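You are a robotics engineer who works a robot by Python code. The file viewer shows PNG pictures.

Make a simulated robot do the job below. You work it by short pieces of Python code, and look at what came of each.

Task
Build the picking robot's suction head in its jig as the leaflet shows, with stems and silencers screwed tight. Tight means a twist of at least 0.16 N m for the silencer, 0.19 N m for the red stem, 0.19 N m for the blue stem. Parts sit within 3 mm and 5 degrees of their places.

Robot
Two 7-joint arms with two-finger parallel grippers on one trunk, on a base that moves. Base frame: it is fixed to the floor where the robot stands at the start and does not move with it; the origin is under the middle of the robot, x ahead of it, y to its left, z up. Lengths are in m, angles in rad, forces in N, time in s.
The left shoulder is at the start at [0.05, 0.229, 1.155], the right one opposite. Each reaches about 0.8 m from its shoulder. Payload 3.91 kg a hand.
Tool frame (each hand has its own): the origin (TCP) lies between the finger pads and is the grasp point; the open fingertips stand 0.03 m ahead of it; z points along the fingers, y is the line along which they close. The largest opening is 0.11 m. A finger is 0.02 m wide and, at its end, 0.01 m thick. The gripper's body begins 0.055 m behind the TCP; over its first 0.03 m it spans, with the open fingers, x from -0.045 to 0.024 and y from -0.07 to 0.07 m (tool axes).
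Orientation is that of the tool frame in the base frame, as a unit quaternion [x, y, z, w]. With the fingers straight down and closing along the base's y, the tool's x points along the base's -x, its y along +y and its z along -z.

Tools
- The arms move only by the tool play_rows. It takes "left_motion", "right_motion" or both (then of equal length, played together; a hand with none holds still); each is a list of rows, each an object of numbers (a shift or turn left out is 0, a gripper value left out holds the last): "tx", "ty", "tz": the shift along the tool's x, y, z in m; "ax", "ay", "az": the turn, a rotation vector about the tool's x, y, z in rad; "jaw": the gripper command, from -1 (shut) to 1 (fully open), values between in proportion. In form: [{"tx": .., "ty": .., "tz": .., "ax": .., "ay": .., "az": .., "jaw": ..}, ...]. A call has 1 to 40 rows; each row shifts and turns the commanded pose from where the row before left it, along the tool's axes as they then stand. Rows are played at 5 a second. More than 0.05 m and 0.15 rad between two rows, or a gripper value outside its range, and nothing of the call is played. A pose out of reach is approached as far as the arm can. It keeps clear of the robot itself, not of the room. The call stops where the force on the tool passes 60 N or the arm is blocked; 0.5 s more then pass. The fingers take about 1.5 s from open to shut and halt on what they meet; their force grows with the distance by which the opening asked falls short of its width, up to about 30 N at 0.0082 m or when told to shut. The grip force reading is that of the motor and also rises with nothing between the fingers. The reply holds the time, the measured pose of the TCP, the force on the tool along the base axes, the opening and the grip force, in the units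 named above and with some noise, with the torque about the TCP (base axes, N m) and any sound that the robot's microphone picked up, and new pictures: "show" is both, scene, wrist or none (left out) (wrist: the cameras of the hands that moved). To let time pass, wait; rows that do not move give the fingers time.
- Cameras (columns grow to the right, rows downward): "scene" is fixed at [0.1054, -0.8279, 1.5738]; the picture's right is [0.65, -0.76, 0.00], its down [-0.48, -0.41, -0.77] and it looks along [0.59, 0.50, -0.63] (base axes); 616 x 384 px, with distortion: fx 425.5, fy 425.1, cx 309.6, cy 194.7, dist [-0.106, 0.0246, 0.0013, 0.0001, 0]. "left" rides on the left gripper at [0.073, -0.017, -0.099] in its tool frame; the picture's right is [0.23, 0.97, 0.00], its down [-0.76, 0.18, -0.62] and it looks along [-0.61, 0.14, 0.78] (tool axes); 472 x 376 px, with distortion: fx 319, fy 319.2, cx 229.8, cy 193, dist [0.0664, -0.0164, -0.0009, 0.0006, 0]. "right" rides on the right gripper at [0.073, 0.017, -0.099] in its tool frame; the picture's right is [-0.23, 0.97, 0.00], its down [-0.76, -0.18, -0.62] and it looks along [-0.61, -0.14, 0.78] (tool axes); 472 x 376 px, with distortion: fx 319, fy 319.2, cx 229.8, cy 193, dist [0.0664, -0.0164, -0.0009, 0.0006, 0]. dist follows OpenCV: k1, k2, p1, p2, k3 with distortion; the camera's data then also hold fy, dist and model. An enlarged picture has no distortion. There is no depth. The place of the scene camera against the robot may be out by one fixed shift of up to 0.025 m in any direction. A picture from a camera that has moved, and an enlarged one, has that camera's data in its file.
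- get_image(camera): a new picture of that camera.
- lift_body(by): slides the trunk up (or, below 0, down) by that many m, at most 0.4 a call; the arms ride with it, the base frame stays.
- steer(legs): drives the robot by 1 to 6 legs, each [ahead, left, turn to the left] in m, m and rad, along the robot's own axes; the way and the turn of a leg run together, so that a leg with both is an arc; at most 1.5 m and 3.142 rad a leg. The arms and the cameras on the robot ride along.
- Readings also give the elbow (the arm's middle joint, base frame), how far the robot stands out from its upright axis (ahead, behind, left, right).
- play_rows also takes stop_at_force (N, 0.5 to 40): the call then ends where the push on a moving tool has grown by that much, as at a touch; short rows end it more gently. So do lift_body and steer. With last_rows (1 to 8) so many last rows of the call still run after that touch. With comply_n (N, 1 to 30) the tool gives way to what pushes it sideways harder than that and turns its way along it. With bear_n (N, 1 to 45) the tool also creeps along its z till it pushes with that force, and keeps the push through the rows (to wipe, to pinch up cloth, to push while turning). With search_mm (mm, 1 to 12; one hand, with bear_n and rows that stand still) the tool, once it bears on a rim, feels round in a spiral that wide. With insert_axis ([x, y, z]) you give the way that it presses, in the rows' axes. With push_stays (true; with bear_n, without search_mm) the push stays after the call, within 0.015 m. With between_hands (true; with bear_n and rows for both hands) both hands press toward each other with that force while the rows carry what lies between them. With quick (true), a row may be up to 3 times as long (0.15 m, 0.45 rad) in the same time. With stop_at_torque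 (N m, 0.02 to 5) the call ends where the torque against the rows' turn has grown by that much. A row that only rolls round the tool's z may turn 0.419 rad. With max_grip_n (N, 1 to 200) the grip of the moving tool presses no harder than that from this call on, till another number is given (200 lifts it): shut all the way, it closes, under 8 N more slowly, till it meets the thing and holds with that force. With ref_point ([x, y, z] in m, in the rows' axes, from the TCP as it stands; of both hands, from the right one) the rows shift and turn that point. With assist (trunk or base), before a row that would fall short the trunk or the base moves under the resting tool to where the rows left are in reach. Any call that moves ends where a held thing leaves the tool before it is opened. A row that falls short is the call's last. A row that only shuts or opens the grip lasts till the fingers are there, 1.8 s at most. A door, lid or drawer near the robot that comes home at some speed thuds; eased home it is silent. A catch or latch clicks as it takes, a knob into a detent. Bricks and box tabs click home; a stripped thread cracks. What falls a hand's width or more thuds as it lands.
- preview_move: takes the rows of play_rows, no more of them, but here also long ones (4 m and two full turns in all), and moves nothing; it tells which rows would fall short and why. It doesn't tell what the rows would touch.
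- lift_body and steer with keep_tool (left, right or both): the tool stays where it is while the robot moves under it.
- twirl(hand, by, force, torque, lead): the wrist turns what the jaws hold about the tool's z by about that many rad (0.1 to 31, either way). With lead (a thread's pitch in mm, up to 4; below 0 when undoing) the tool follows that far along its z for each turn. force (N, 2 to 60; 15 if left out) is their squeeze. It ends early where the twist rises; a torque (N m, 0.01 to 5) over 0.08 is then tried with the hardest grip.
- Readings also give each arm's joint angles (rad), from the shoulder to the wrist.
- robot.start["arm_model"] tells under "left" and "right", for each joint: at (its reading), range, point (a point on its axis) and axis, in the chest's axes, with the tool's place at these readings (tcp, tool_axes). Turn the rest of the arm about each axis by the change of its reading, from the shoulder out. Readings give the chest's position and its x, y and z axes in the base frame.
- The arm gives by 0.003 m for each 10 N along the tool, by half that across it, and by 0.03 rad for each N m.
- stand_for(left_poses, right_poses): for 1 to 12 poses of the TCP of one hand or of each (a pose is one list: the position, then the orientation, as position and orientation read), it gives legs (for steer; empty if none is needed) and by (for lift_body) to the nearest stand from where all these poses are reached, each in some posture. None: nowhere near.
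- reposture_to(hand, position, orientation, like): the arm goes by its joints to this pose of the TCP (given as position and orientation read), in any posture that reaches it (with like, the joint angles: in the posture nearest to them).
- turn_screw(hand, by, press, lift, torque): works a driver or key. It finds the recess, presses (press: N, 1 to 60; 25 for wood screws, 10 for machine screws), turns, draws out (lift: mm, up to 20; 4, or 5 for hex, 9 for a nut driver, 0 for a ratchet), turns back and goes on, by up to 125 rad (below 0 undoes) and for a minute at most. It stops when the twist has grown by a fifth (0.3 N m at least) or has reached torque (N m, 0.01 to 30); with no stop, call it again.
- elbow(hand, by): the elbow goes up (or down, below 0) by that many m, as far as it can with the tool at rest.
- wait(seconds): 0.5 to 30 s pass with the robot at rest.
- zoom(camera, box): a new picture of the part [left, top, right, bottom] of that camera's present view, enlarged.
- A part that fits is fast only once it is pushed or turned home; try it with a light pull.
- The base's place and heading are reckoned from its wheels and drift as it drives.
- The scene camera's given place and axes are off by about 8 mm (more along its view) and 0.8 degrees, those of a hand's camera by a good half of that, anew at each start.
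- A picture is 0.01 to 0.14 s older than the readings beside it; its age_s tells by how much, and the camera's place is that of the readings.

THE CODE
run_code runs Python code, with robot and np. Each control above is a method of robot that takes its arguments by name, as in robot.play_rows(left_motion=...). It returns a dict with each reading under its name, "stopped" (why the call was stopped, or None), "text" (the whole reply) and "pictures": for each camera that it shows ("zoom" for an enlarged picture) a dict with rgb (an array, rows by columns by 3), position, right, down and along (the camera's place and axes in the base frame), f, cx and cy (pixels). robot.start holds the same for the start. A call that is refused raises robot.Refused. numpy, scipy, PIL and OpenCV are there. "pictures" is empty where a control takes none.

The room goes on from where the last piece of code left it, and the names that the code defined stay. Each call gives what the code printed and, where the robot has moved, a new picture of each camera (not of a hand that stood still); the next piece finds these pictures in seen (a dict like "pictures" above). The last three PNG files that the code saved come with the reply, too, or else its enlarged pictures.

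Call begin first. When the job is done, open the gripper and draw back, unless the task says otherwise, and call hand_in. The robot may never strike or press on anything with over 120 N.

Request:
begin()

```text
The code runs in /workdir/runs/start0.
clock: 0.0
left_position: [0.428, 0.2168, 1.0734]
left_orientation: [-0.001, 1.0, 0.0, 0.0]
left_ft_force: [-0.3, -0.5, 0.1]
left_torque: [-0.01, -0.04, -0.01]
left_finger_gap: 0.1101
left_finger_force: 0.1
left_joint angles: [1.642, 0.864, -1.309, 1.871, 1.714, -1.859, 1.037]
left_elbow: [0.2631, 0.4519, 1.1751]
right_position: [0.3271, -0.1302, 1.0806]
right_orientation: [0.0, 1.0, 0.001, 0.0]
right_ft_force: [-0.3, -0.4, 0.3]
right_torque: [0.0, -0.01, -0.03]
right_finger_gap: 0.1098
right_finger_force: 0.1
right_joint angles: [1.47, 0.641, -1.025, 2.187, -1.346, 2.009, -1.567]
right_elbow: [0.3085, -0.4012, 1.1388]
trunk travel left (down, up): [-0.375, 0.128]
robot x, y, heading: [0.0003, 0.0005, 0.001]
stands out: [0.475, 0.295, 0.52, 0.47]
chest position: [0.0005, -0.0002, 1.1544]
chest axes: [[1.0, 0.0, 0.0], [0.0, 1.0, 0.0], [0.0, 0.0, 1.0]]
at 0 s; pictures: scene, right, left
```

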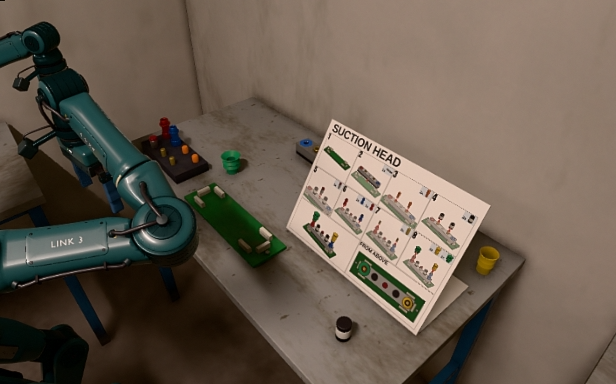

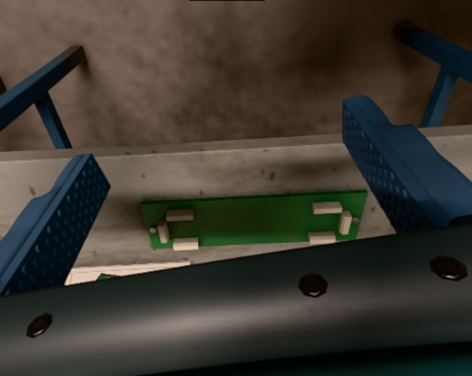

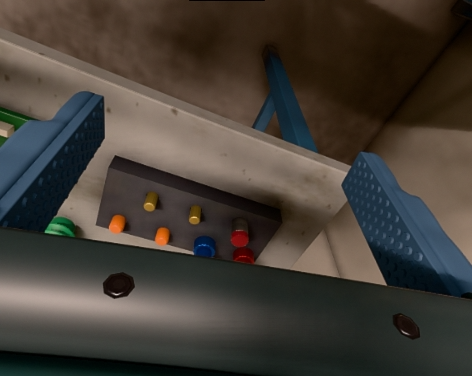

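```python
from PIL import Image
import cv2, os, json
print(robot.start.keys())
print(robot.start['arm_model'])
def save(p,name):
    Image.fromarray(p['rgb'].astype(np.uint8)).save(name)
r=robot.zoom(camera='scene',box=[280,110,500,340])
print(r['text'])
p=r['pictures']['zoom']; print(p['rgb'].shape,{k:v for k,v in p.items() if k!='rgb'})
save(p,'leaf.png')
```

```text
dict_keys(['stopped', 'text', 'clock', 'left_position', 'left_orientation', 'left_ft_force', 'left_torque', 'left_finger_gap', 'left_finger_force', 'left_joint angles', 'left_elbow', 'right_position', 'right_orientation', 'right_ft_force', 'right_torque', 'right_finger_gap', 'right_finger_force', 'right_joint angles', 'right_elbow', 'trunk travel left (down, up)', 'robot x, y, heading', 'stands out', 'chest position', 'chest axes', 'pictures', 'arm_model'])
{'left': {'at': [1.64235, 0.86446, -1.3083, 1.87169, 1.71426, -1.8579, 1.03585], 'range': [[-1.15192, 2.96706], [-0.40143, 2.56563], [-2.56563, 2.56563], [0.03491, 2.51327], [-2.86234, 2.86234], [-2.00713, 2.00713], [-3.00197, 3.00197]], 'point': [[0.05, 0.1646, 0.0], [0.05, 0.229, 0.0], [0.1102, 0.2998, 0.0043], [0.265, 0.4523, 0.0206], [0.3286, 0.384, 0.0506], [0.4286, 0.2159, 0.1084], [0.4286, 0.2159, 0.0534]], 'axis': [[0.0, -1.0, 0.0], [-0.0716, 0.0, 0.9974], [-0.6473, -0.7608, -0.0464], [0.266, -0.1684, -0.9491], [-0.4903, 0.8241, -0.2836], [-0.8595, -0.5112, 0.0005], [0.0002, 0.0006, 1.0]], 'slides': [False, False, False, False, False, False, False], 'tcp': [0.4286, 0.2158, -0.0816], 'tool_axes': [[-1.0, -0.0016, 0.0002], [-0.0016, 1.0, -0.0006], [-0.0002, -0.0006, -1.0]]}, 'right': {'at': [1.46922, 0.64071, -1.02538, 2.18637, -1.34617, 2.00887, -1.56748], 'range': [[-1.15192, 2.96706], [-0.40143, 2.56563], [-2.56563, 2.56563], [0.03491, 2.51327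], [-2.86234, 2.86234], [-2.00713, 2.00713], [-3.00197, 3.00197]], 'point': [[0.05, -0.1646, 0.0], [0.05, -0.229, 0.0], [0.1242, -0.2846, -0.0076], [0.3085, -0.4006, -0.0159], [0.3277, -0.3156, 0.029], [0.3272, -0.131, 0.1159], [0.3272, -0.1309, 0.0609]], 'axis': [[0.0, -1.0, 0.0], [-0.1014, 0.0, -0.9948], [0.7975, -0.5978, -0.0813], [-0.2218, -0.4159, 0.8819], [-0.0026, 0.9047, 0.426], [-1.0, -0.0027, -0.0003], [0.0003, 0.002, -1.0]], 'slides': [False, False, False, False, False, False, False], 'tcp': [0.3272, -0.1307, -0.0741], 'tool_axes': [[-1.0, 0.0006, -0.0003], [0.0006, 1.0, 0.002], [0.0003, 0.002, -1.0]]}}
1.62 times; it has an f, cx and cy of its own
(385, 616, 3) {'position': array([ 0.1054, -0.8279,  1.5738]), 'right': array([ 0.6473, -0.7623,  0.    ]), 'down': array([-0.4834, -0.4105, -0.7732]), 'along': array([ 0.5894,  0.5004, -0.6342]), 'f': 690.6, 'cx': 172.6, 'cy': 141.4, 'age_s': 0.05}
at 0 s; pictures: leaf.png
```

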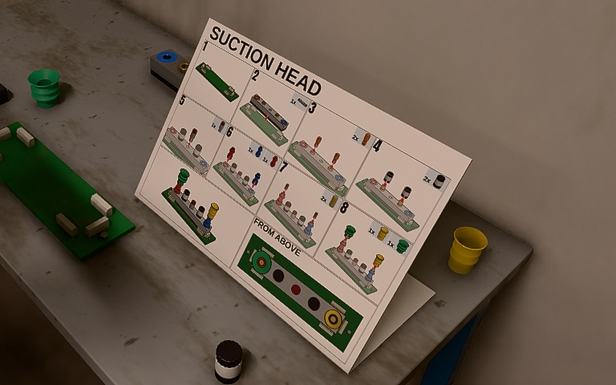

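```python
def zoom(cam,box,name):
    r=robot.zoom(camera=cam,box=box); p=r['pictures']['zoom']; save(p,name); return p
zoom('scene',[310,125,410,190],'z1.png')
zoom('scene',[375,170,485,240],'z2.png')
zoom('scene',[290,175,395,241],'z3.png')
```

```text
at 0 s; pictures: z1.png, z2.png, z3.png
```

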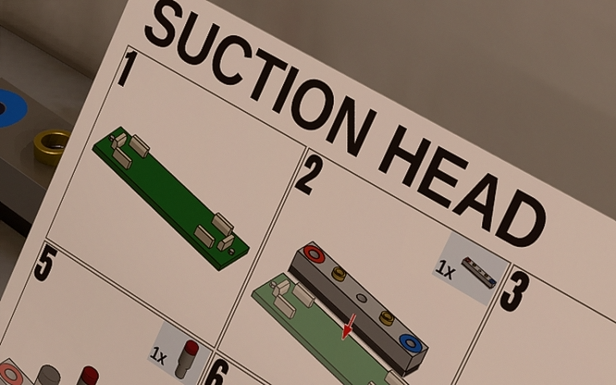

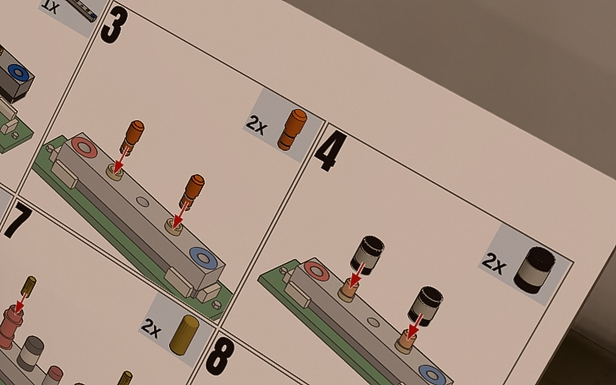

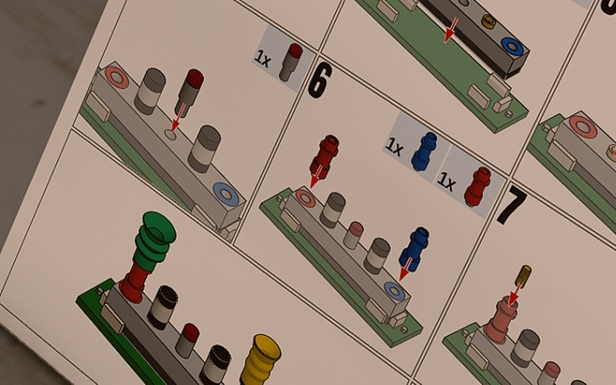

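```python
zoom('scene',[355,210,470,290],'z1.png')
zoom('scene',[335,245,445,325],'z2.png')
zoom('scene',[280,200,370,265],'z3.png')
```

```text
at 0 s; pictures: z1.png, z2.png, z3.png
```

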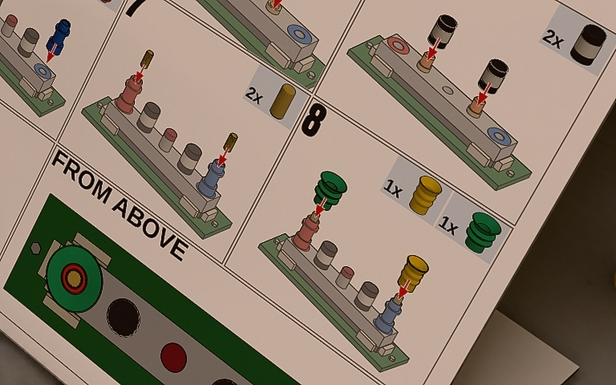

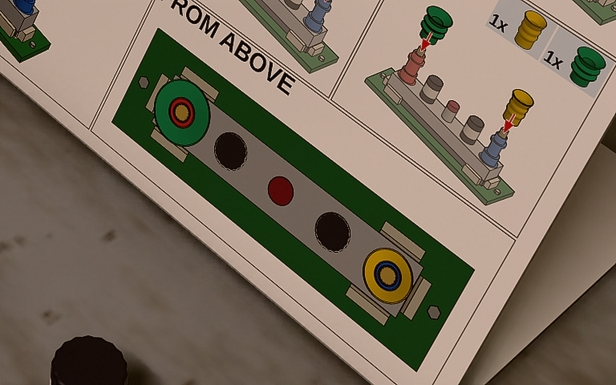

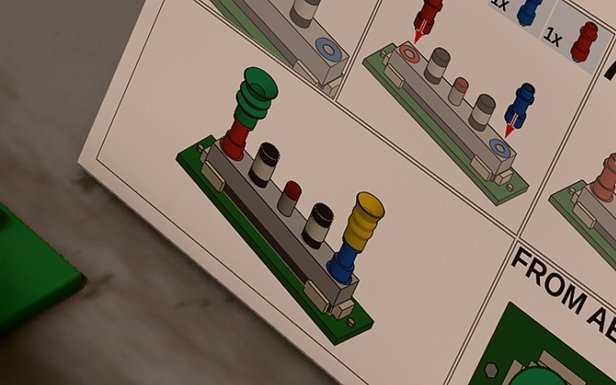

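```python
zoom('scene',[130,105,250,190],'z1.png')
zoom('scene',[170,170,310,280],'z2.png')
zoom('scene',[265,115,355,175],'z3.png')
```

```text
at 0 s; pictures: z1.png, z2.png, z3.png
```

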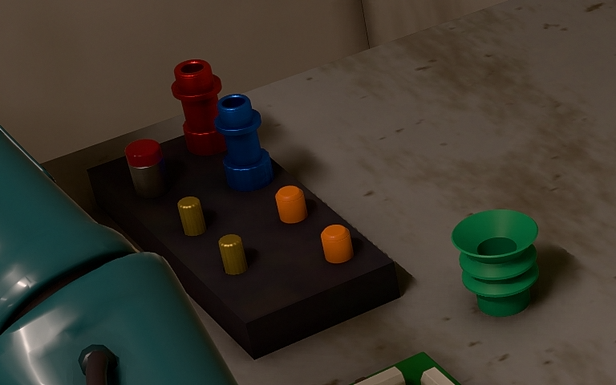

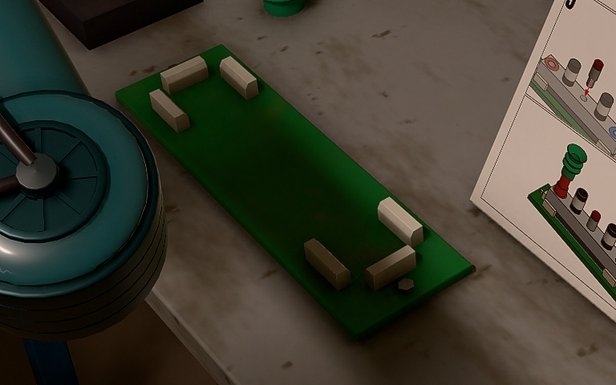

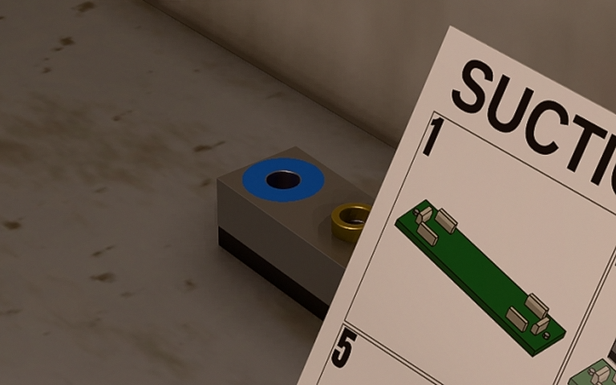

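```python
from scipy.spatial.transform import Rotation as Rot
np.set_printoptions(precision=4,suppress=True,linewidth=160)
for c,p in robot.start['pictures'].items(): print(c,{k:v for k,v in p.items() if k!='rgb'})
def ray(p,u,v):
    if 'dist' in p and p['dist'] is not None:
        K=np.array([[p['f'],0,p['cx']],[0,p.get('fy',p['f']),p['cy']],[0,0,1.]])
        x,y=cv2.undistortPoints(np.array([[[u,v]]],float),K,np.array(p['dist'],float))[0,0]
    else:
        x=(u-p['cx'])/p['f']; y=(v-p['cy'])/p['f']
    d=x*np.array(p['right'])+y*np.array(p['down'])+np.array(p['along'])
    return np.array(p['position'],float),d/np.linalg.norm(d)
def onz(p,u,v,z):
    o,d=ray(p,u,v); return o+d*(z-o[2])/d[2]
def proj(p,X):
    X=np.atleast_2d(X)-np.array(p['position'])
    c=np.stack([X@np.array(p['right']),X@np.array(p['down']),X@np.array(p['along'])],1)
    K=np.array([[p['f'],0,p['cx']],[0,p.get('fy',p['f']),p['cy']],[0,0,1.]])
    dist=np.array(p['dist'],float) if p.get('dist') is not None else np.zeros(5)
    return cv2.projectPoints(c,np.zeros(3),np.zeros(3),K,dist)[0][:,0].squeeze()
def tri(obs):
    A=np.zeros((3,3));b=np.zeros(3);rs=[]
    for p,u,v in obs:
        o,d=ray(p,u,v);M=np.eye(3)-np.outer(d,d);A+=M;b+=M@o;rs.append((o,M))
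    X=np.linalg.solve(A,b)
    return X,np.array([np.linalg.norm(M@(X-o)) for o,M in rs])
S=robot.start['pictures']
print(tri([(S['scene'],183.5,196),(S['right'],367,190)]))
print(tri([(S['scene'],253,266),(S['right'],140,202)]))
print(tri([(S['scene'],185,147),(S['left'],162,234)]))
print(tri([(S['scene'],194.5,156),(S['left'],117,222)]))
print(tri([(S['scene'],152,136),(S['left'],240,239)]))
```

```text
scene {'position': array([ 0.1054, -0.8279,  1.5738]), 'right': array([ 0.6473, -0.7623,  0.    ]), 'down': array([-0.4834, -0.4105, -0.7732]), 'along': array([ 0.5894,  0.5004, -0.6342]), 'f': 425.5, 'cx': 309.6, 'cy': 194.7, 'fy': 425.1, 'dist': array([-0.106 ,  0.0246,  0.0013,  0.0001,  0.    ]), 'model': 'radial', 'age_s': 0.05}
right {'position': array([ 0.2535, -0.1148,  1.1798]), 'right': array([0.2289, 0.9735, 0.0012]), 'down': array([ 0.7625, -0.18  ,  0.6215]), 'along': array([ 0.6053, -0.1413, -0.7834]), 'f': 319.0, 'cx': 229.8, 'cy': 193.0, 'fy': 319.2, 'dist': array([ 0.0664, -0.0164, -0.0009,  0.0006,  0.    ]), 'model': 'radial', 'age_s': 0.024}
left {'position': array([0.3556, 0.1985, 1.1723]), 'right': array([-0.2295,  0.9733, -0.0003]), 'down': array([0.7607, 0.1795, 0.6239]), 'along': array([ 0.6072,  0.1429, -0.7816]), 'f': 319.0, 'cx': 229.8, 'cy': 193.0, 'fy': 319.2, 'dist': array([ 0.0664, -0.0164, -0.0009,  0.0006,  0.    ]), 'model': 'radial', 'age_s': 0.019}
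(array([0.5545, 0.0036, 0.8432]), array([0.0032, 0.0032]))
(array([ 0.5149, -0.3081,  0.8271]), array([0.002, 0.002]))
(array([0.695 , 0.1807, 0.8589]), array([0.0021, 0.0021]))
(array([0.685 , 0.1194, 0.8581]), array([0.0012, 0.0012]))
(array([0.6484, 0.2811, 0.8853]), array([0.001, 0.001]))
at 0 s; pictures: none, as the robot has not moved
```

```python
sc=S['scene']
for n,(u,v,z) in dict(leafBL=(286,229,.82),leafBR=(415,334,.82),leafBack=(467,287,.82),sil=(343,337,.82),yel=(484,271,.82),green=(231,171,.82),man_blue=(306,143,.85),tabFR=(525,260,.82),tabFL=(252,97,.82),edge1=(300,376,.82),edge2=(195,257,.82)).items():
    print(n,onz(sc,u,v,z))
for z in (1.0,1.03,1.06,1.09):
    print(z,onz(sc,333,120,z),onz(sc,490,206,z))
st=dict(robot.start)
def upd(r):
    for k,v in r.items():
        if k not in('pictures','text'): st[k]=v
    return r
def pose(h): return np.array(st[h+'_position'],float),Rot.from_quat(st[h+'_orientation'])
def down(yaw=0,tilt=0):
    # fingers down; yaw (deg) about base z ; tilt(deg) about tool y
    return Rot.from_euler('z',yaw,degrees=True)*Rot.from_quat([0,1,0,0])*Rot.from_euler('y',tilt,degrees=True)
def mkrows(p0,R0,p1,R1,step=0.04,astep=0.12,nmin=1):
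    rv=(R0.inv()*R1).as_rotvec()
    n=int(max(nmin,np.ceil(np.linalg.norm(p1-p0)/step),np.ceil(np.linalg.norm(rv)/astep)))
    rows=[]
    for i in range(n):
        Ri=R0*Rot.from_rotvec(rv*i/n)
        t=Ri.inv().apply((p1-p0)/n);a=rv/n
        rows.append(dict(tx=float(t[0]),ty=float(t[1]),tz=float(t[2]),ax=float(a[0]),ay=float(a[1]),az=float(a[2])))
    return rows
def brief(h,r=None):
    p,R=pose(h)
    z=R.apply([0,0,1]);y=R.apply([0,1,0])
    print(h,'t',st['clock'],'p',p,'z',z,'yaw %.1f'%np.degrees(np.arctan2(-y[0],y[1])),'F',st[h+'_ft_force'],'T',st[h+'_torque'],'gap',st[h+'_finger_gap'],'gf',st[h+'_finger_force'],'q',st[h+'_joint angles'],'stop:',st['stopped'])
def play(h,rows,**kw):
    r=upd(robot.play_rows(**{h+'_motion':rows},**kw)); return r
def preview(h,p,R):
    p0,R0=pose(h)
    r=robot.preview_move(**{h+'_motion':mkrows(p0,R0,np.array(p,float),R,0.05,0.15)[:40]}); print(r['text']); return r
def goto(h,p=None,R=None,step=0.04,astep=0.12,jaw=None,quiet=False,**kw):
    p0,R0=pose(h)
    p=p0 if p is None else np.array(p,float); R=R0 if R is None else R
    rows=mkrows(p0,R0,p,R,step,astep)
    if jaw is not None: rows[0]['jaw']=jaw
    while rows:
        r=play(h,rows[:40],**kw); rows=rows[40:]
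        if r['stopped']: break
    if not quiet: brief(h)
    return r
print(down().as_quat())
for h in ('left','right'): print(h, down(0,38).apply([-0.61,0.14,0.78]),down(0,38).apply([0,0,1]))
```

```text
leafBL [ 0.6621 -0.2765  0.82  ]
leafBR [ 0.6054 -0.6828  0.82  ]
leafBack [ 0.7857 -0.7134  0.82  ]
sil [ 0.5069 -0.5747  0.82  ]
yel [ 0.8554 -0.7246  0.82  ]
green [0.7387 0.0202 0.82  ]
man_blue [ 0.9671 -0.0814  0.85  ]
tabFR [ 0.9532 -0.7897  0.82  ]
tabFL [1.1212 0.3312 0.82  ]
edge1 [ 0.3889 -0.5638  0.82  ]
edge2 [ 0.4497 -0.1763  0.82  ]
1.0 [ 0.9244 -0.216   1.    ] [ 0.8554 -0.6877  1.    ]
1.03 [ 0.8816 -0.248   1.03  ] [ 0.8162 -0.6951  1.03  ]
1.06 [ 0.8388 -0.28    1.06  ] [ 0.777  -0.7024  1.06  ]
1.09 [ 0.7959 -0.312   1.09  ] [ 0.7378 -0.7097  1.09  ]
[0. 1. 0. 0.]
left [ 0.0005  0.14   -0.9902] [-0.6157  0.     -0.788 ]
right [ 0.0005  0.14   -0.9902] [-0.6157  0.     -0.788 ]
at 0 s; pictures: none, as the robot has not moved
```

```python
upd(robot.lift_body(by=0.1)); brief('left'); brief('right'); print(st['chest position'],st['stands out'])
preview('left',[0.62,0.12,1.22],down(0,0))
preview('right',[0.6,-0.35,1.25],down(0,0))
```

```text
left t 2.0 p [0.4284 0.2166 1.1731] z [ 0.  0. -1.] yaw 0.1 F [0.0, 0.4, 0.9] T [0.02, -0.02, -0.01] gap 0.1101 gf 0.1 q [1.644, 0.864, -1.311, 1.871, 1.716, -1.859, 1.035] stop: None
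right t 2.0 p [ 0.3271 -0.1314  1.1809] z [ 0.     0.002 -1.   ] yaw -0.0 F [-0.7, -0.8, -0.7] T [-0.01, 0.02, -0.01] gap 0.1098 gf 0.0 q [1.471, 0.641, -1.026, 2.185, -1.346, 2.009, -1.569] stop: None
[-0.0004, 0.0009, 1.2524] [0.476, 0.295, 0.519, 0.47]
every row is in reach
every row is in reach
at 2 s; pictures: scene, right, left
```

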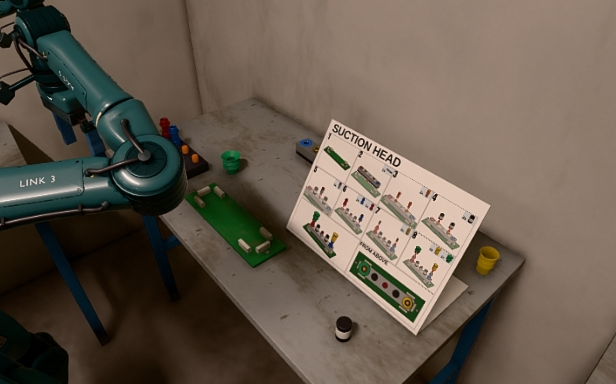

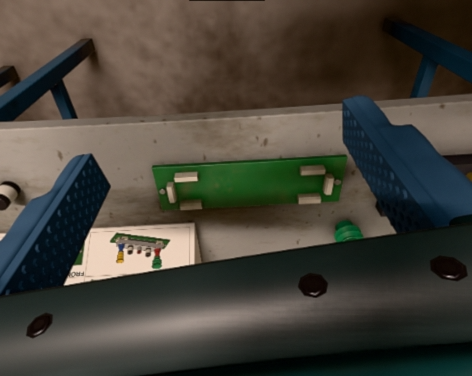

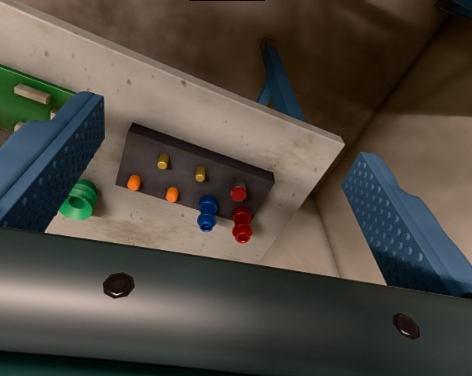

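```python
V0=dict(seen)
goto('left',[0.66,0.12,1.22],down(0,0))
goto('right',[0.64,-0.35,1.27],down(0,0))
```

```text
left t 4.2 p [0.6345 0.1297 1.2156] z [ 0.002  0.    -1.   ] yaw 0.1 F [-0.7, 0.2, 0.8] T [0.04, 0.0, -0.01] gap 0.1101 gf 0.0 q [1.819, -0.075, -1.51, 0.176, 1.574, -1.82, 0.262] stop: None
right t 6.7 p [ 0.6073 -0.3255  1.26  ] z [ 0.     0.002 -1.   ] yaw -0.0 F [0.1, -0.1, -0.1] T [-0.01, -0.02, -0.02] gap 0.1098 gf 0.0 q [1.897, 0.435, -1.536, 0.552, -1.559, 1.913, -3.016] stop: None
at 7 s; pictures: scene, right, left
```

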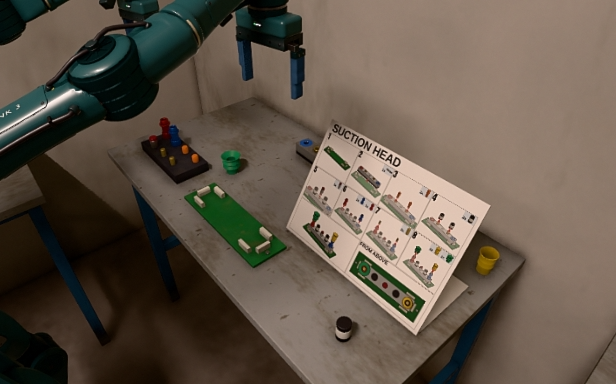

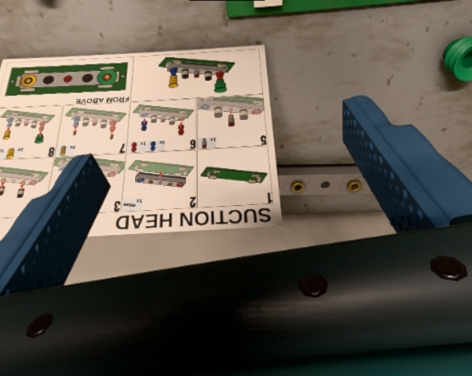

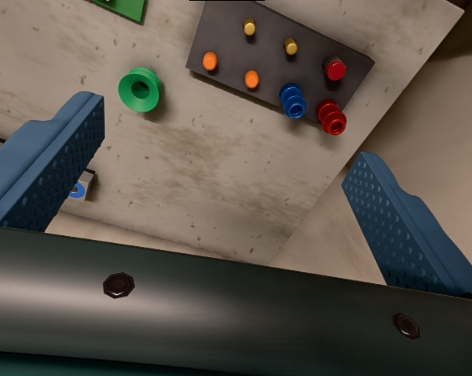

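```python
V1=dict(seen)
def zoomr(cam,box,name,rot=True):
    r=robot.zoom(camera=cam,box=box); p=r['pictures']['zoom']
    im=p['rgb'].astype(np.uint8)
    if rot: im=im[::-1,::-1]
    Image.fromarray(im).resize((im.shape[1]*2,im.shape[0]*2),Image.LANCZOS).save(name); return p
zoomr('right',[125,40,285,170],'z1.png')
zoomr('right',[0,45,140,160],'z2.png')
zoomr('right',[115,135,285,225],'z3.png')
```

```text
at 7 s; pictures: z1.png, z2.png, z3.png
```

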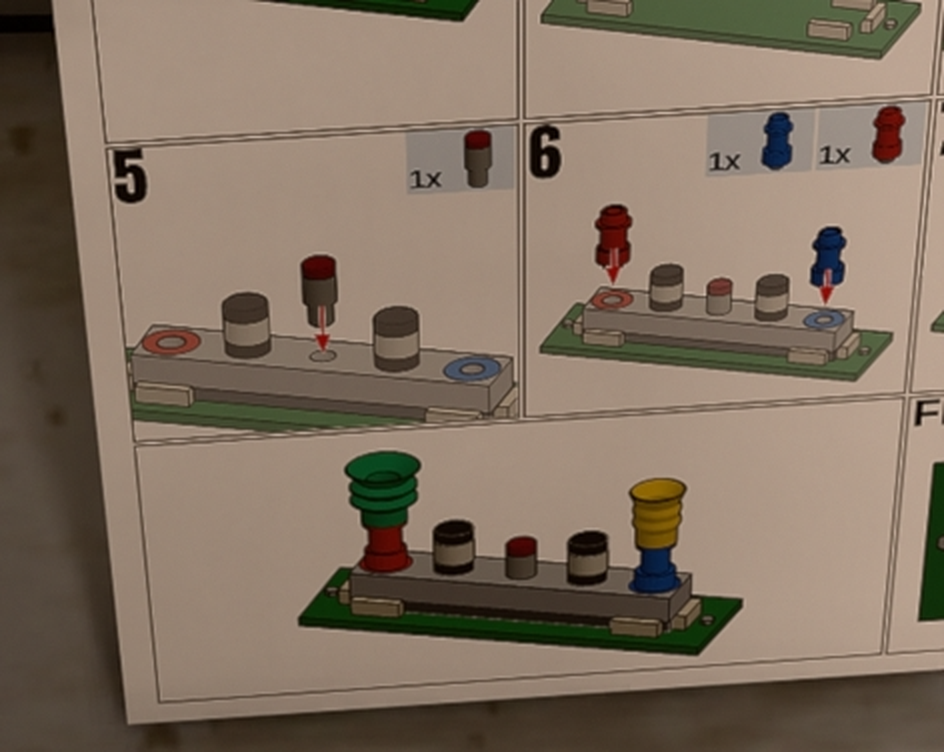

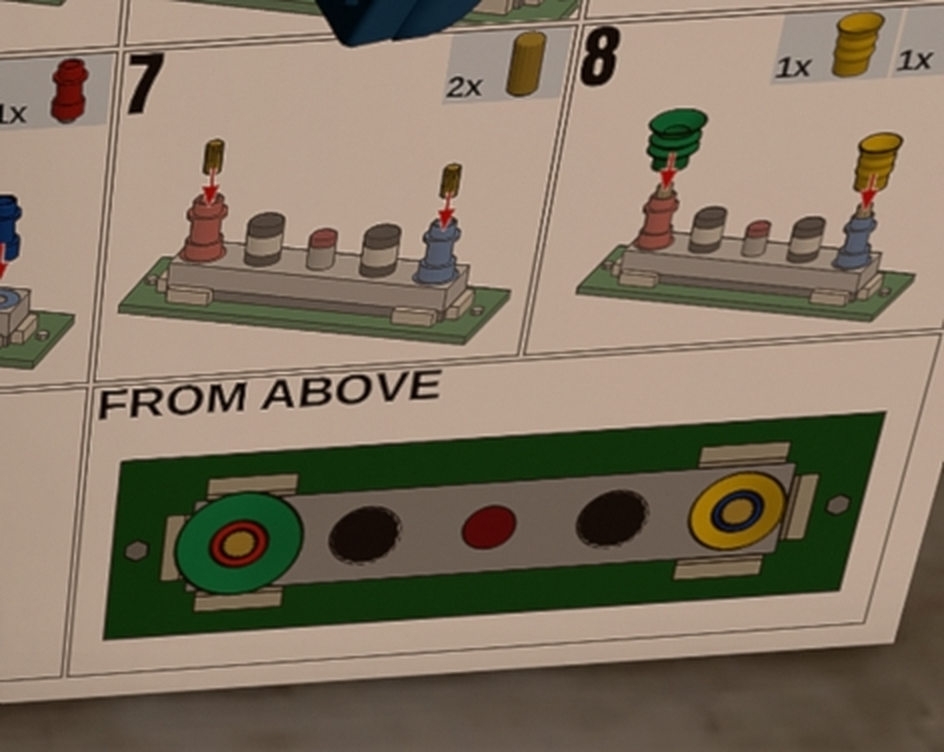

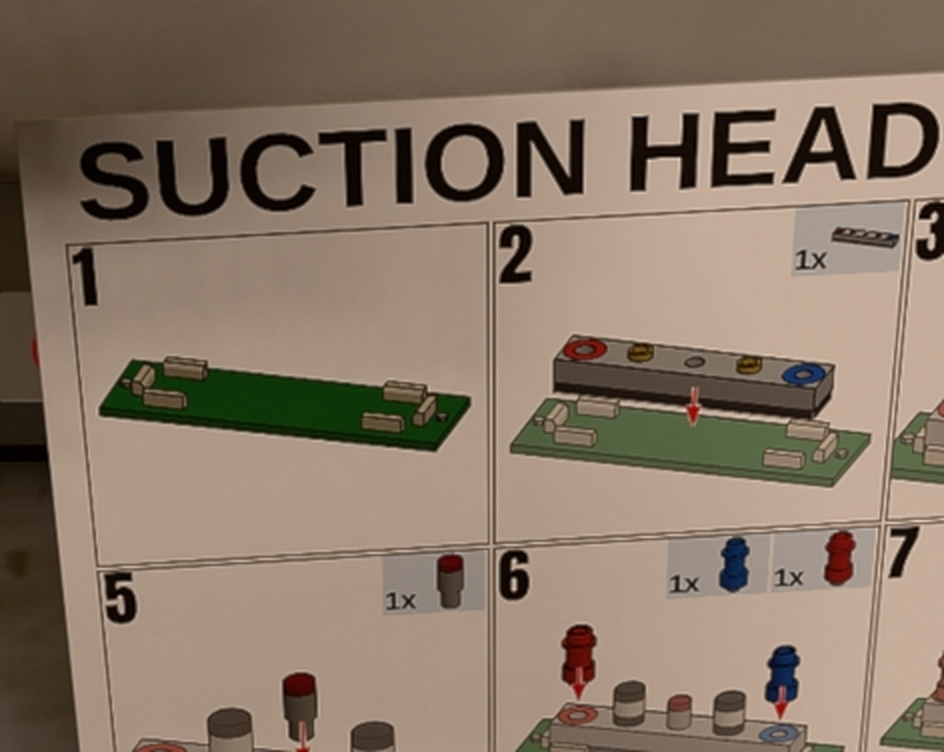

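```python
AM=robot.start['arm_model']
def fk_chest(h,q,allp=False):
    m=AM[h]; R=np.eye(3); t=np.zeros(3); pts=[];axs=[]
    for i in range(7):
        a=np.array(m['axis'][i]);a=a/np.linalg.norm(a);p=np.array(m['point'][i])
        pts.append(R@p+t);axs.append(R@a)
        Ri=cv2.Rodrigues(a*(q[i]-m['at'][i]))[0]
        t=R@(p-Ri@p)+t; R=R@Ri
    P=R@np.array(m['tcp'])+t; Rt=R@np.array(m['tool_axes']).T
    if allp: return P,Rt,np.array(pts),np.array(axs)
    return P,Rt
def chest(): return np.array(st['chest position']),np.array(st['chest axes']).T
def fk(h,q,ch=None):
    c,C=ch or chest(); P,R=fk_chest(h,q); return c+C@P,C@R
for h in ('left','right'):
    print(fk(h,st[h+'_joint angles']),pose(h)[0])
    for q in ([0]*7,[1.57,0,0,0,0,0,0]):
        P,R,pts,axs=fk_chest(h,q,True); print(P,R,pts,axs,sep='\n')
print(st['chest position'],st['stands out'])
```

```text
(array([0.6337, 0.1293, 1.2149]), array([[-1.    , -0.0007, -0.0002],
       [-0.0007,  1.    , -0.0008],
       [ 0.0002, -0.0008, -1.    ]])) [0.6346 0.1299 1.2155]
[ 0.0501  0.2291 -0.8   ]
[[-1.      0.      0.0001]
 [ 0.      1.      0.0001]
 [-0.0001  0.0001 -1.    ]]
[[ 0.05    0.1646  0.    ]
 [ 0.05    0.229   0.    ]
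 [ 0.05    0.229  -0.093 ]
 [ 0.0701  0.229  -0.31  ]
 [ 0.0501  0.2291 -0.406 ]
 [ 0.0501  0.2291 -0.61  ]
 [ 0.0501  0.2292 -0.665 ]]
[[ 0.     -1.      0.    ]
 [ 1.      0.      0.0001]
 [-0.     -0.0001  1.    ]
 [-0.     -1.     -0.0001]
 [-0.0001 -0.0001  1.    ]
 [ 0.     -1.     -0.0001]
 [-0.0001 -0.0001  1.    ]]
[ 0.85    0.2291 -0.0005]
[[-0.0007 -0.0001  1.    ]
 [ 0.      1.      0.0001]
 [-1.      0.     -0.0007]]
[[ 0.05    0.1646  0.    ]
 [ 0.05    0.229   0.    ]
 [ 0.143   0.229  -0.0001]
 [ 0.36    0.229   0.0198]
 [ 0.456   0.2291 -0.0002]
 [ 0.66    0.2291 -0.0004]
 [ 0.715   0.2292 -0.0004]]
[[ 0.     -1.      0.    ]
 [ 0.0007  0.      1.    ]
 [-1.     -0.0001  0.0008]
 [ 0.0001 -1.     -0.    ]
 [-1.     -0.0001  0.0007]
 [ 0.0001 -1.      0.    ]
 [-1.     -0.0001  0.0007]]
(array([ 0.6065, -0.3267,  1.2593]), array([[-1.    ,  0.001 , -0.0004],
       [ 0.001 ,  1.    ,  0.0014],
       [ 0.0004,  0.0014, -1.    ]])) [ 0.6073 -0.3255  1.26  ]
[ 0.0501 -0.2291 -0.8   ]
[[-1.     -0.0001  0.0001]
 [-0.0001  1.      0.    ]
 [-0.0001  0.     -1.    ]]
[[ 0.05   -0.1646  0.    ]
 [ 0.05   -0.229   0.    ]
 [ 0.05   -0.229  -0.093 ]
 [ 0.07   -0.229  -0.31  ]
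 [ 0.0501 -0.229  -0.406 ]
 [ 0.0501 -0.229  -0.61  ]
 [ 0.0501 -0.229  -0.665 ]]
[[ 0.     -1.      0.    ]
 [-1.      0.      0.    ]
 [-0.     -0.0001 -1.    ]
 [-0.     -1.      0.    ]
 [ 0.0001 -0.     -1.    ]
 [ 0.0001 -1.     -0.    ]
 [ 0.0001  0.     -1.    ]]
[ 0.85   -0.2291 -0.0005]
[[-0.0007 -0.      1.    ]
 [-0.0001  1.      0.    ]
 [-1.     -0.0001 -0.0007]]
[[ 0.05   -0.1646  0.    ]
 [ 0.05   -0.229   0.    ]
 [ 0.143  -0.229  -0.0001]
 [ 0.36   -0.229   0.0198]
 [ 0.456  -0.229  -0.0002]
 [ 0.66   -0.229  -0.0004]
 [ 0.715  -0.229  -0.0004]]
[[ 0.     -1.      0.    ]
 [-0.0008  0.     -1.    ]
 [ 1.     -0.0001 -0.0008]
 [-0.     -1.     -0.    ]
 [ 1.     -0.     -0.0007]
 [ 0.     -1.      0.0001]
 [ 1.      0.     -0.0007]]
[-0.0004, -0.0006, 1.255] [0.679, 0.295, 0.295, 0.396]
at 7 s; pictures: none, as the robot has not moved
```

```python
def snap(cam):
    r=robot.get_image(camera=cam); return r['pictures'][cam]
ims=[];PAN=[]
for yaw in (-50,-110,-175):
    goto('right',[0.55,-0.33,1.27],down(yaw,0)); p=snap('right'); PAN.append(p); ims.append(p['rgb'][::-1,::-1])
Image.fromarray(np.hstack(ims).astype(np.uint8)).save('panR.png')
ims=[]
for yaw in (-45,60,120):
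    goto('left',[0.55,0.2,1.25],down(yaw,0)); p=snap('left'); PAN.append(p); ims.append(p['rgb'][::-1,::-1])
Image.fromarray(np.hstack(ims).astype(np.uint8)).save('panL.png')
```

```text
right t 8.8 p [ 0.5482 -0.3299  1.2704] z [ 0.0019 -0.0053 -1.    ] yaw -50.2 F [1.4, -0.3, -0.4] T [-0.02, 0.02, 0.0] gap 0.1098 gf 0.1 q [2.014, 0.702, -1.676, 1.056, -1.368, 1.894, -1.897] stop: None
right t 11.1 p [ 0.5509 -0.3302  1.2701] z [ 0.0033  0.0023 -1.    ] yaw -110.1 F [0.2, -0.5, 0.3] T [0.01, 0.01, 0.0] gap 0.1098 gf 0.1 q [2.021, 0.693, -1.695, 1.038, -1.351, 1.885, -0.859] stop: None
right t 13.4 p [ 0.5488 -0.3295  1.2707] z [-0.006  -0.0003 -1.    ] yaw -175.0 F [0.0, 0.4, 0.5] T [0.0, -0.02, 0.01] gap 0.1098 gf 0.1 q [2.061, 0.686, -1.778, 1.04, -1.299, 1.859, 0.267] stop: None
left t 15.2 p [0.5495 0.2014 1.2492] z [ 0.0045  0.0003 -1.    ] yaw -45.0 F [0.5, -0.5, -0.5] T [-0.02, -0.01, 0.02] gap 0.1101 gf 0.1 q [1.901, 0.513, -1.522, 1.155, 1.752, -1.873, -0.112] stop: None
left t 18.8 p [0.5514 0.1984 1.2515] z [-0.0007 -0.0027 -1.    ] yaw 60.2 F [0.3, -0.4, 0.1] T [-0.01, 0.0, 0.02] gap 0.1101 gf 0.1 q [1.96, 0.501, -1.627, 1.136, 1.831, -1.831, 1.71] stop: None
left t 20.9 p [0.5495 0.2011 1.2493] z [-0.0072 -0.0005 -1.    ] yaw 120.0 F [-0.6, 0.1, 0.4] T [-0.02, -0.03, 0.01] gap 0.1101 gf 0.0 q [1.976, 0.508, -1.672, 1.148, 1.861, -1.808, 2.752] stop: None
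at 21 s; pictures: scene, right, left, panR.png, panL.png
```

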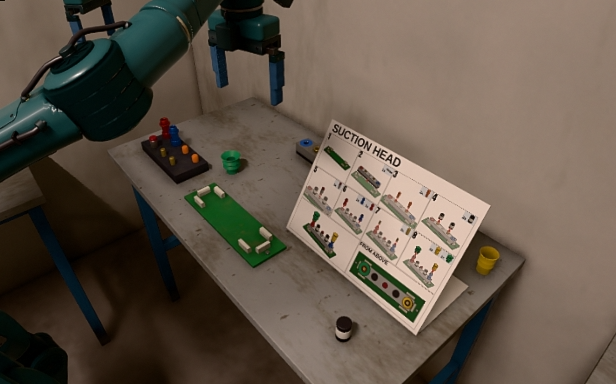

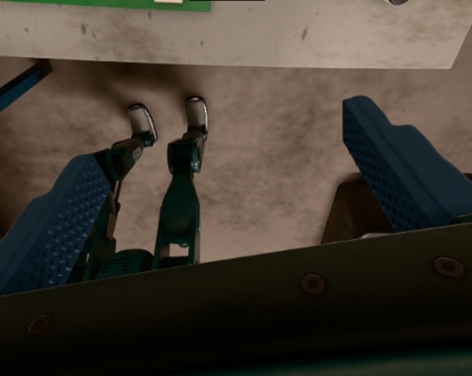

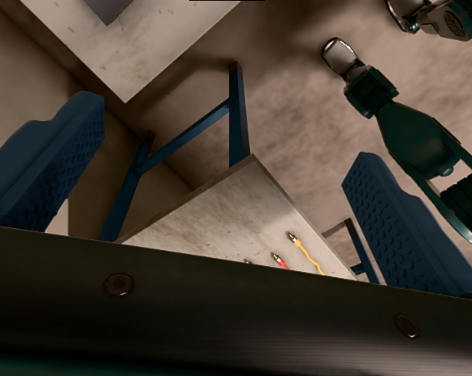

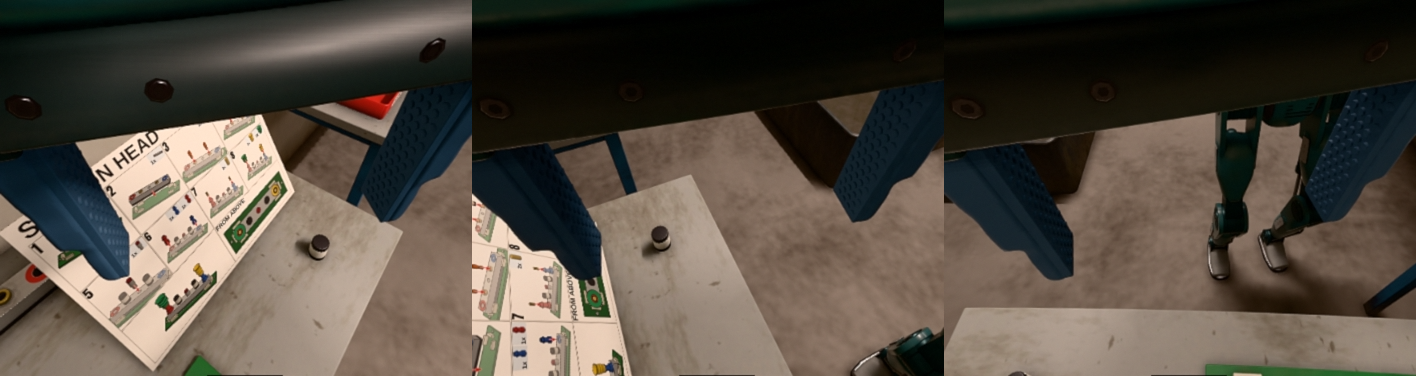

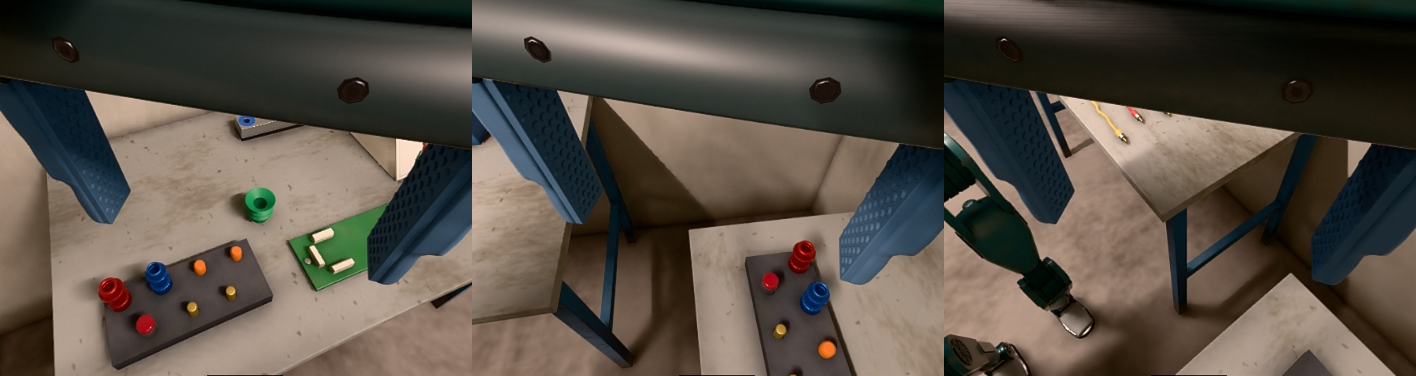

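```python
def unf(u,v,k): return (471-(u-472*k),375-v)
c1=tri([(PAN[0],*unf(402,232,0)),(PAN[1],*unf(691,175,1)),(PAN[2],*unf(965,308,2))]);print('front right',c1)
c2=tri([(PAN[4],*unf(689,230,1)),(PAN[5],126,102),(V0['left'],343,138)]);print('front left',c2, tri([(PAN[4],*unf(689,230,1)),(sc,107,152)]))
print('side table',tri([(PAN[5],252,154),(sc,46,200)]),onz(PAN[5],252,154,0.82),onz(PAN[4],*unf(559,308,1),0.82))
print('bin',onz(PAN[2],337,185,0.0),onz(PAN[1],*unf(832,187,1),0))
print('feet',onz(PAN[2],196,97,0.02),onz(PAN[2],136,104,0.02))
print('sil',tri([(PAN[0],*unf(320,242,0)),(PAN[1],*unf(660,233,1)),(sc,344,323)]))
print('man blue',tri([(PAN[3],*unf(247,121,0)),(sc,306,143),(V1['left'],75,190)]))
print('man brass',onz(V1['right'],297,186,.86),onz(V1['right'],354,186,.86),onz(V1['right'],325,185,.855))
print('leaf top left',tri([(V1['right'],281,222),(sc,333,120),(PAN[0],*unf(0,232,0))]),tri([(V1['right'],281,222),(sc,333,120)]))
print('leaf bottom left',tri([(V1['right'],264,44),(sc,286,229),(PAN[0],*unf(153,370,0))]))
for yaw in (-9,81,-99):
  for side in ('left','right'):
    r=robot.stand_for(**{side+'_poses':[[0.94,-0.18,0.86]+list(down(yaw).as_quat())]}); print(side,yaw,r['text'])
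```

```text
front right (array([ 0.382 , -0.6846,  0.8112]), array([0.0095, 0.0054, 0.0103]))
front left (array([0.5756, 0.4505, 0.7826]), array([0.0028, 0.0014, 0.0014])) (array([0.5668, 0.4513, 0.7953]), array([0.0093, 0.0093]))
side table (array([0.3159, 0.3768, 0.7794]), array([0.0106, 0.0106])) [0.3458 0.3538 0.82  ] [0.3425 0.3565 0.82  ]
bin [-0.4959 -0.7636  0.    ] [-0.5228 -0.7943  0.    ]
feet [ 0.0993 -0.1201  0.02  ] [0.1043 0.147  0.02  ]
sil (array([ 0.5127, -0.5684,  0.8559]), array([0.0049, 0.0061, 0.0016]))
man blue (array([ 0.9748, -0.0782,  0.8499]), array([0.0015, 0.0049, 0.0037]))
man brass [ 0.9328 -0.2656  0.86  ] [ 0.9581 -0.1584  0.86  ] [ 0.9469 -0.2117  0.855 ]
leaf top left (array([ 0.8026, -0.3067,  1.0842]), array([0.0019, 0.001 , 0.002 ])) (array([ 0.8   , -0.3087,  1.0867]), array([0.0004, 0.0004]))
leaf bottom left (array([ 0.6672, -0.2824,  0.8237]), array([0.007 , 0.0081, 0.0012]))
left -9 legs: [[0.225, -0.225, 0.0], [0.0, 0.0, -1.047]]
by: -0.2
right -9 legs: [[0.3, 0.075, 0.0], [0.0, 0.0, 0.524]]
by: -0.2
left 81 legs: [[0.225, -0.225, 0.0], [0.0, 0.0, -1.047]]
by: -0.2
right 81 legs: [[0.3, 0.075, 0.0], [0.0, 0.0, 0.524]]
by: -0.2
left -99 legs: [[0.225, -0.225, 0.0], [0.0, 0.0, -1.047]]
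by: -0.2
right -99 legs: [[0.3, 0.075, 0.0], [0.0, 0.0, 0.524]]
by: -0.2
at 21 s; pictures: scene
```

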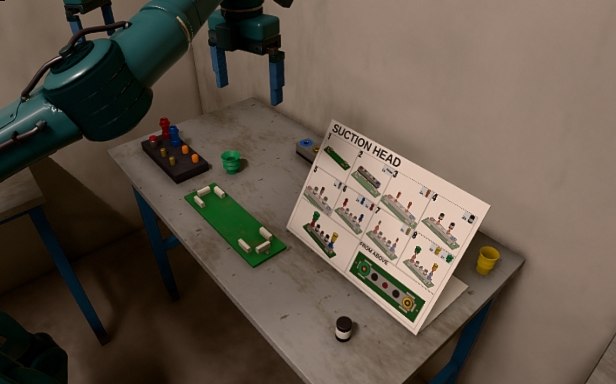

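```python
goto('left',[0.45,0.2,1.25],down(0,0))
goto('right',[0.40,-0.25,1.15],down(-180,0)); B1=snap('right'); save(B1,'b1.png')
goto('right',[0.33,-0.30,1.10],down(-225,0)); B2=snap('right')
print(st['stands out'])
```

```text
left t 24.9 p [0.4499 0.1979 1.25  ] z [ 0.004  0.006 -1.   ] yaw -0.5 F [0.6, -0.8, -0.8] T [-0.01, -0.03, 0.0] gap 0.1101 gf 0.1 q [1.99, 0.744, -1.555, 1.663, 1.906, -1.838, 0.96] stop: None
right t 26.6 p [ 0.4005 -0.2493  1.1493] z [ 0.008 -0.    -1.   ] yaw 179.9 F [0.6, 1.2, -0.6] T [-0.02, 0.02, -0.01] gap 0.1098 gf 0.1 q [2.021, 1.026, -1.824, 2.014, -1.314, 1.588, 0.963] stop: None
right t 28.4 p [ 0.3314 -0.2999  1.1   ] z [-0.0011  0.0026 -1.    ] yaw 135.0 F [0.0, 0.0, 0.2] T [-0.01, -0.01, -0.01] gap 0.1098 gf 0.0 q [1.998, 1.346, -1.908, 2.279, -1.445, 1.569, 1.703] stop: None
[0.497, 0.295, 0.488, 0.592]
at 28 s; pictures: scene, right, left, b1.png
```

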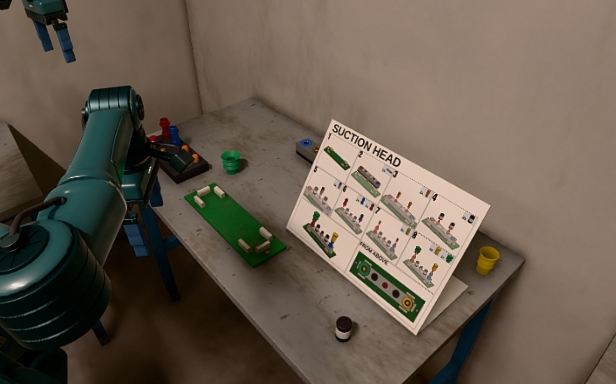

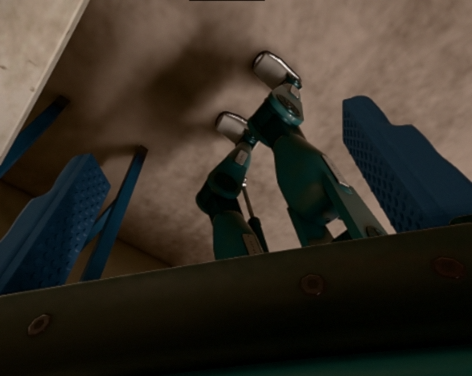

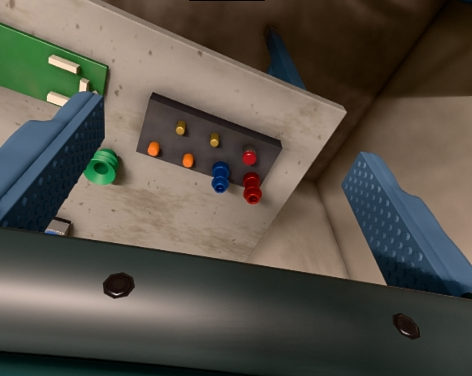

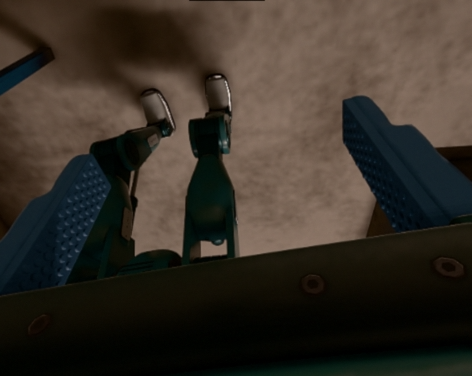

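```python
print('knee R',tri([(B1,208,135),(B2,272,118),(PAN[2],184,155)]))
print('toe R',tri([(B1,216,75),(B2,256,60),(PAN[2],196,97)]))
print('thigh R',tri([(B1,210,232),(B2,325,215),(PAN[2],178,243)]))
for z in (0.7,0.8,0.9): print(z,onz(B1,155,253,z),onz(PAN[2],125,252,z))
print('pelvis',tri([(B1,155,253),(PAN[2],125,252)]))
im=np.clip(B1['rgb'].astype(float)/255,0,1)**0.5*255; im2=np.clip(B2['rgb'].astype(float)/255,0,1)**0.5*255
Image.fromarray(np.hstack([im,im2]).astype(np.uint8)).resize((1888,752)).save('b1.png')
```

```text
knee R (array([ 0.0959, -0.1185,  0.4794]), array([0.0053, 0.0083, 0.0031]))
toe R (array([ 0.12  , -0.1291,  0.0776]), array([0.0044, 0.0028, 0.0016]))
thigh R (array([ 0.0126, -0.1158,  0.7744]), array([0.0057, 0.0068, 0.0108]))
0.7 [-0.0906  0.0642  0.7   ] [-0.0959  0.0924  0.7   ]
0.8 [0.0119 0.0039 0.8   ] [0.0118 0.0276 0.8   ]
0.9 [ 0.1145 -0.0564  0.9   ] [ 0.1195 -0.0371  0.9   ]
pelvis (array([ 0.3215, -0.1683,  1.0945]), array([0.0087, 0.0087]))
at 28 s; pictures: b1.png
```

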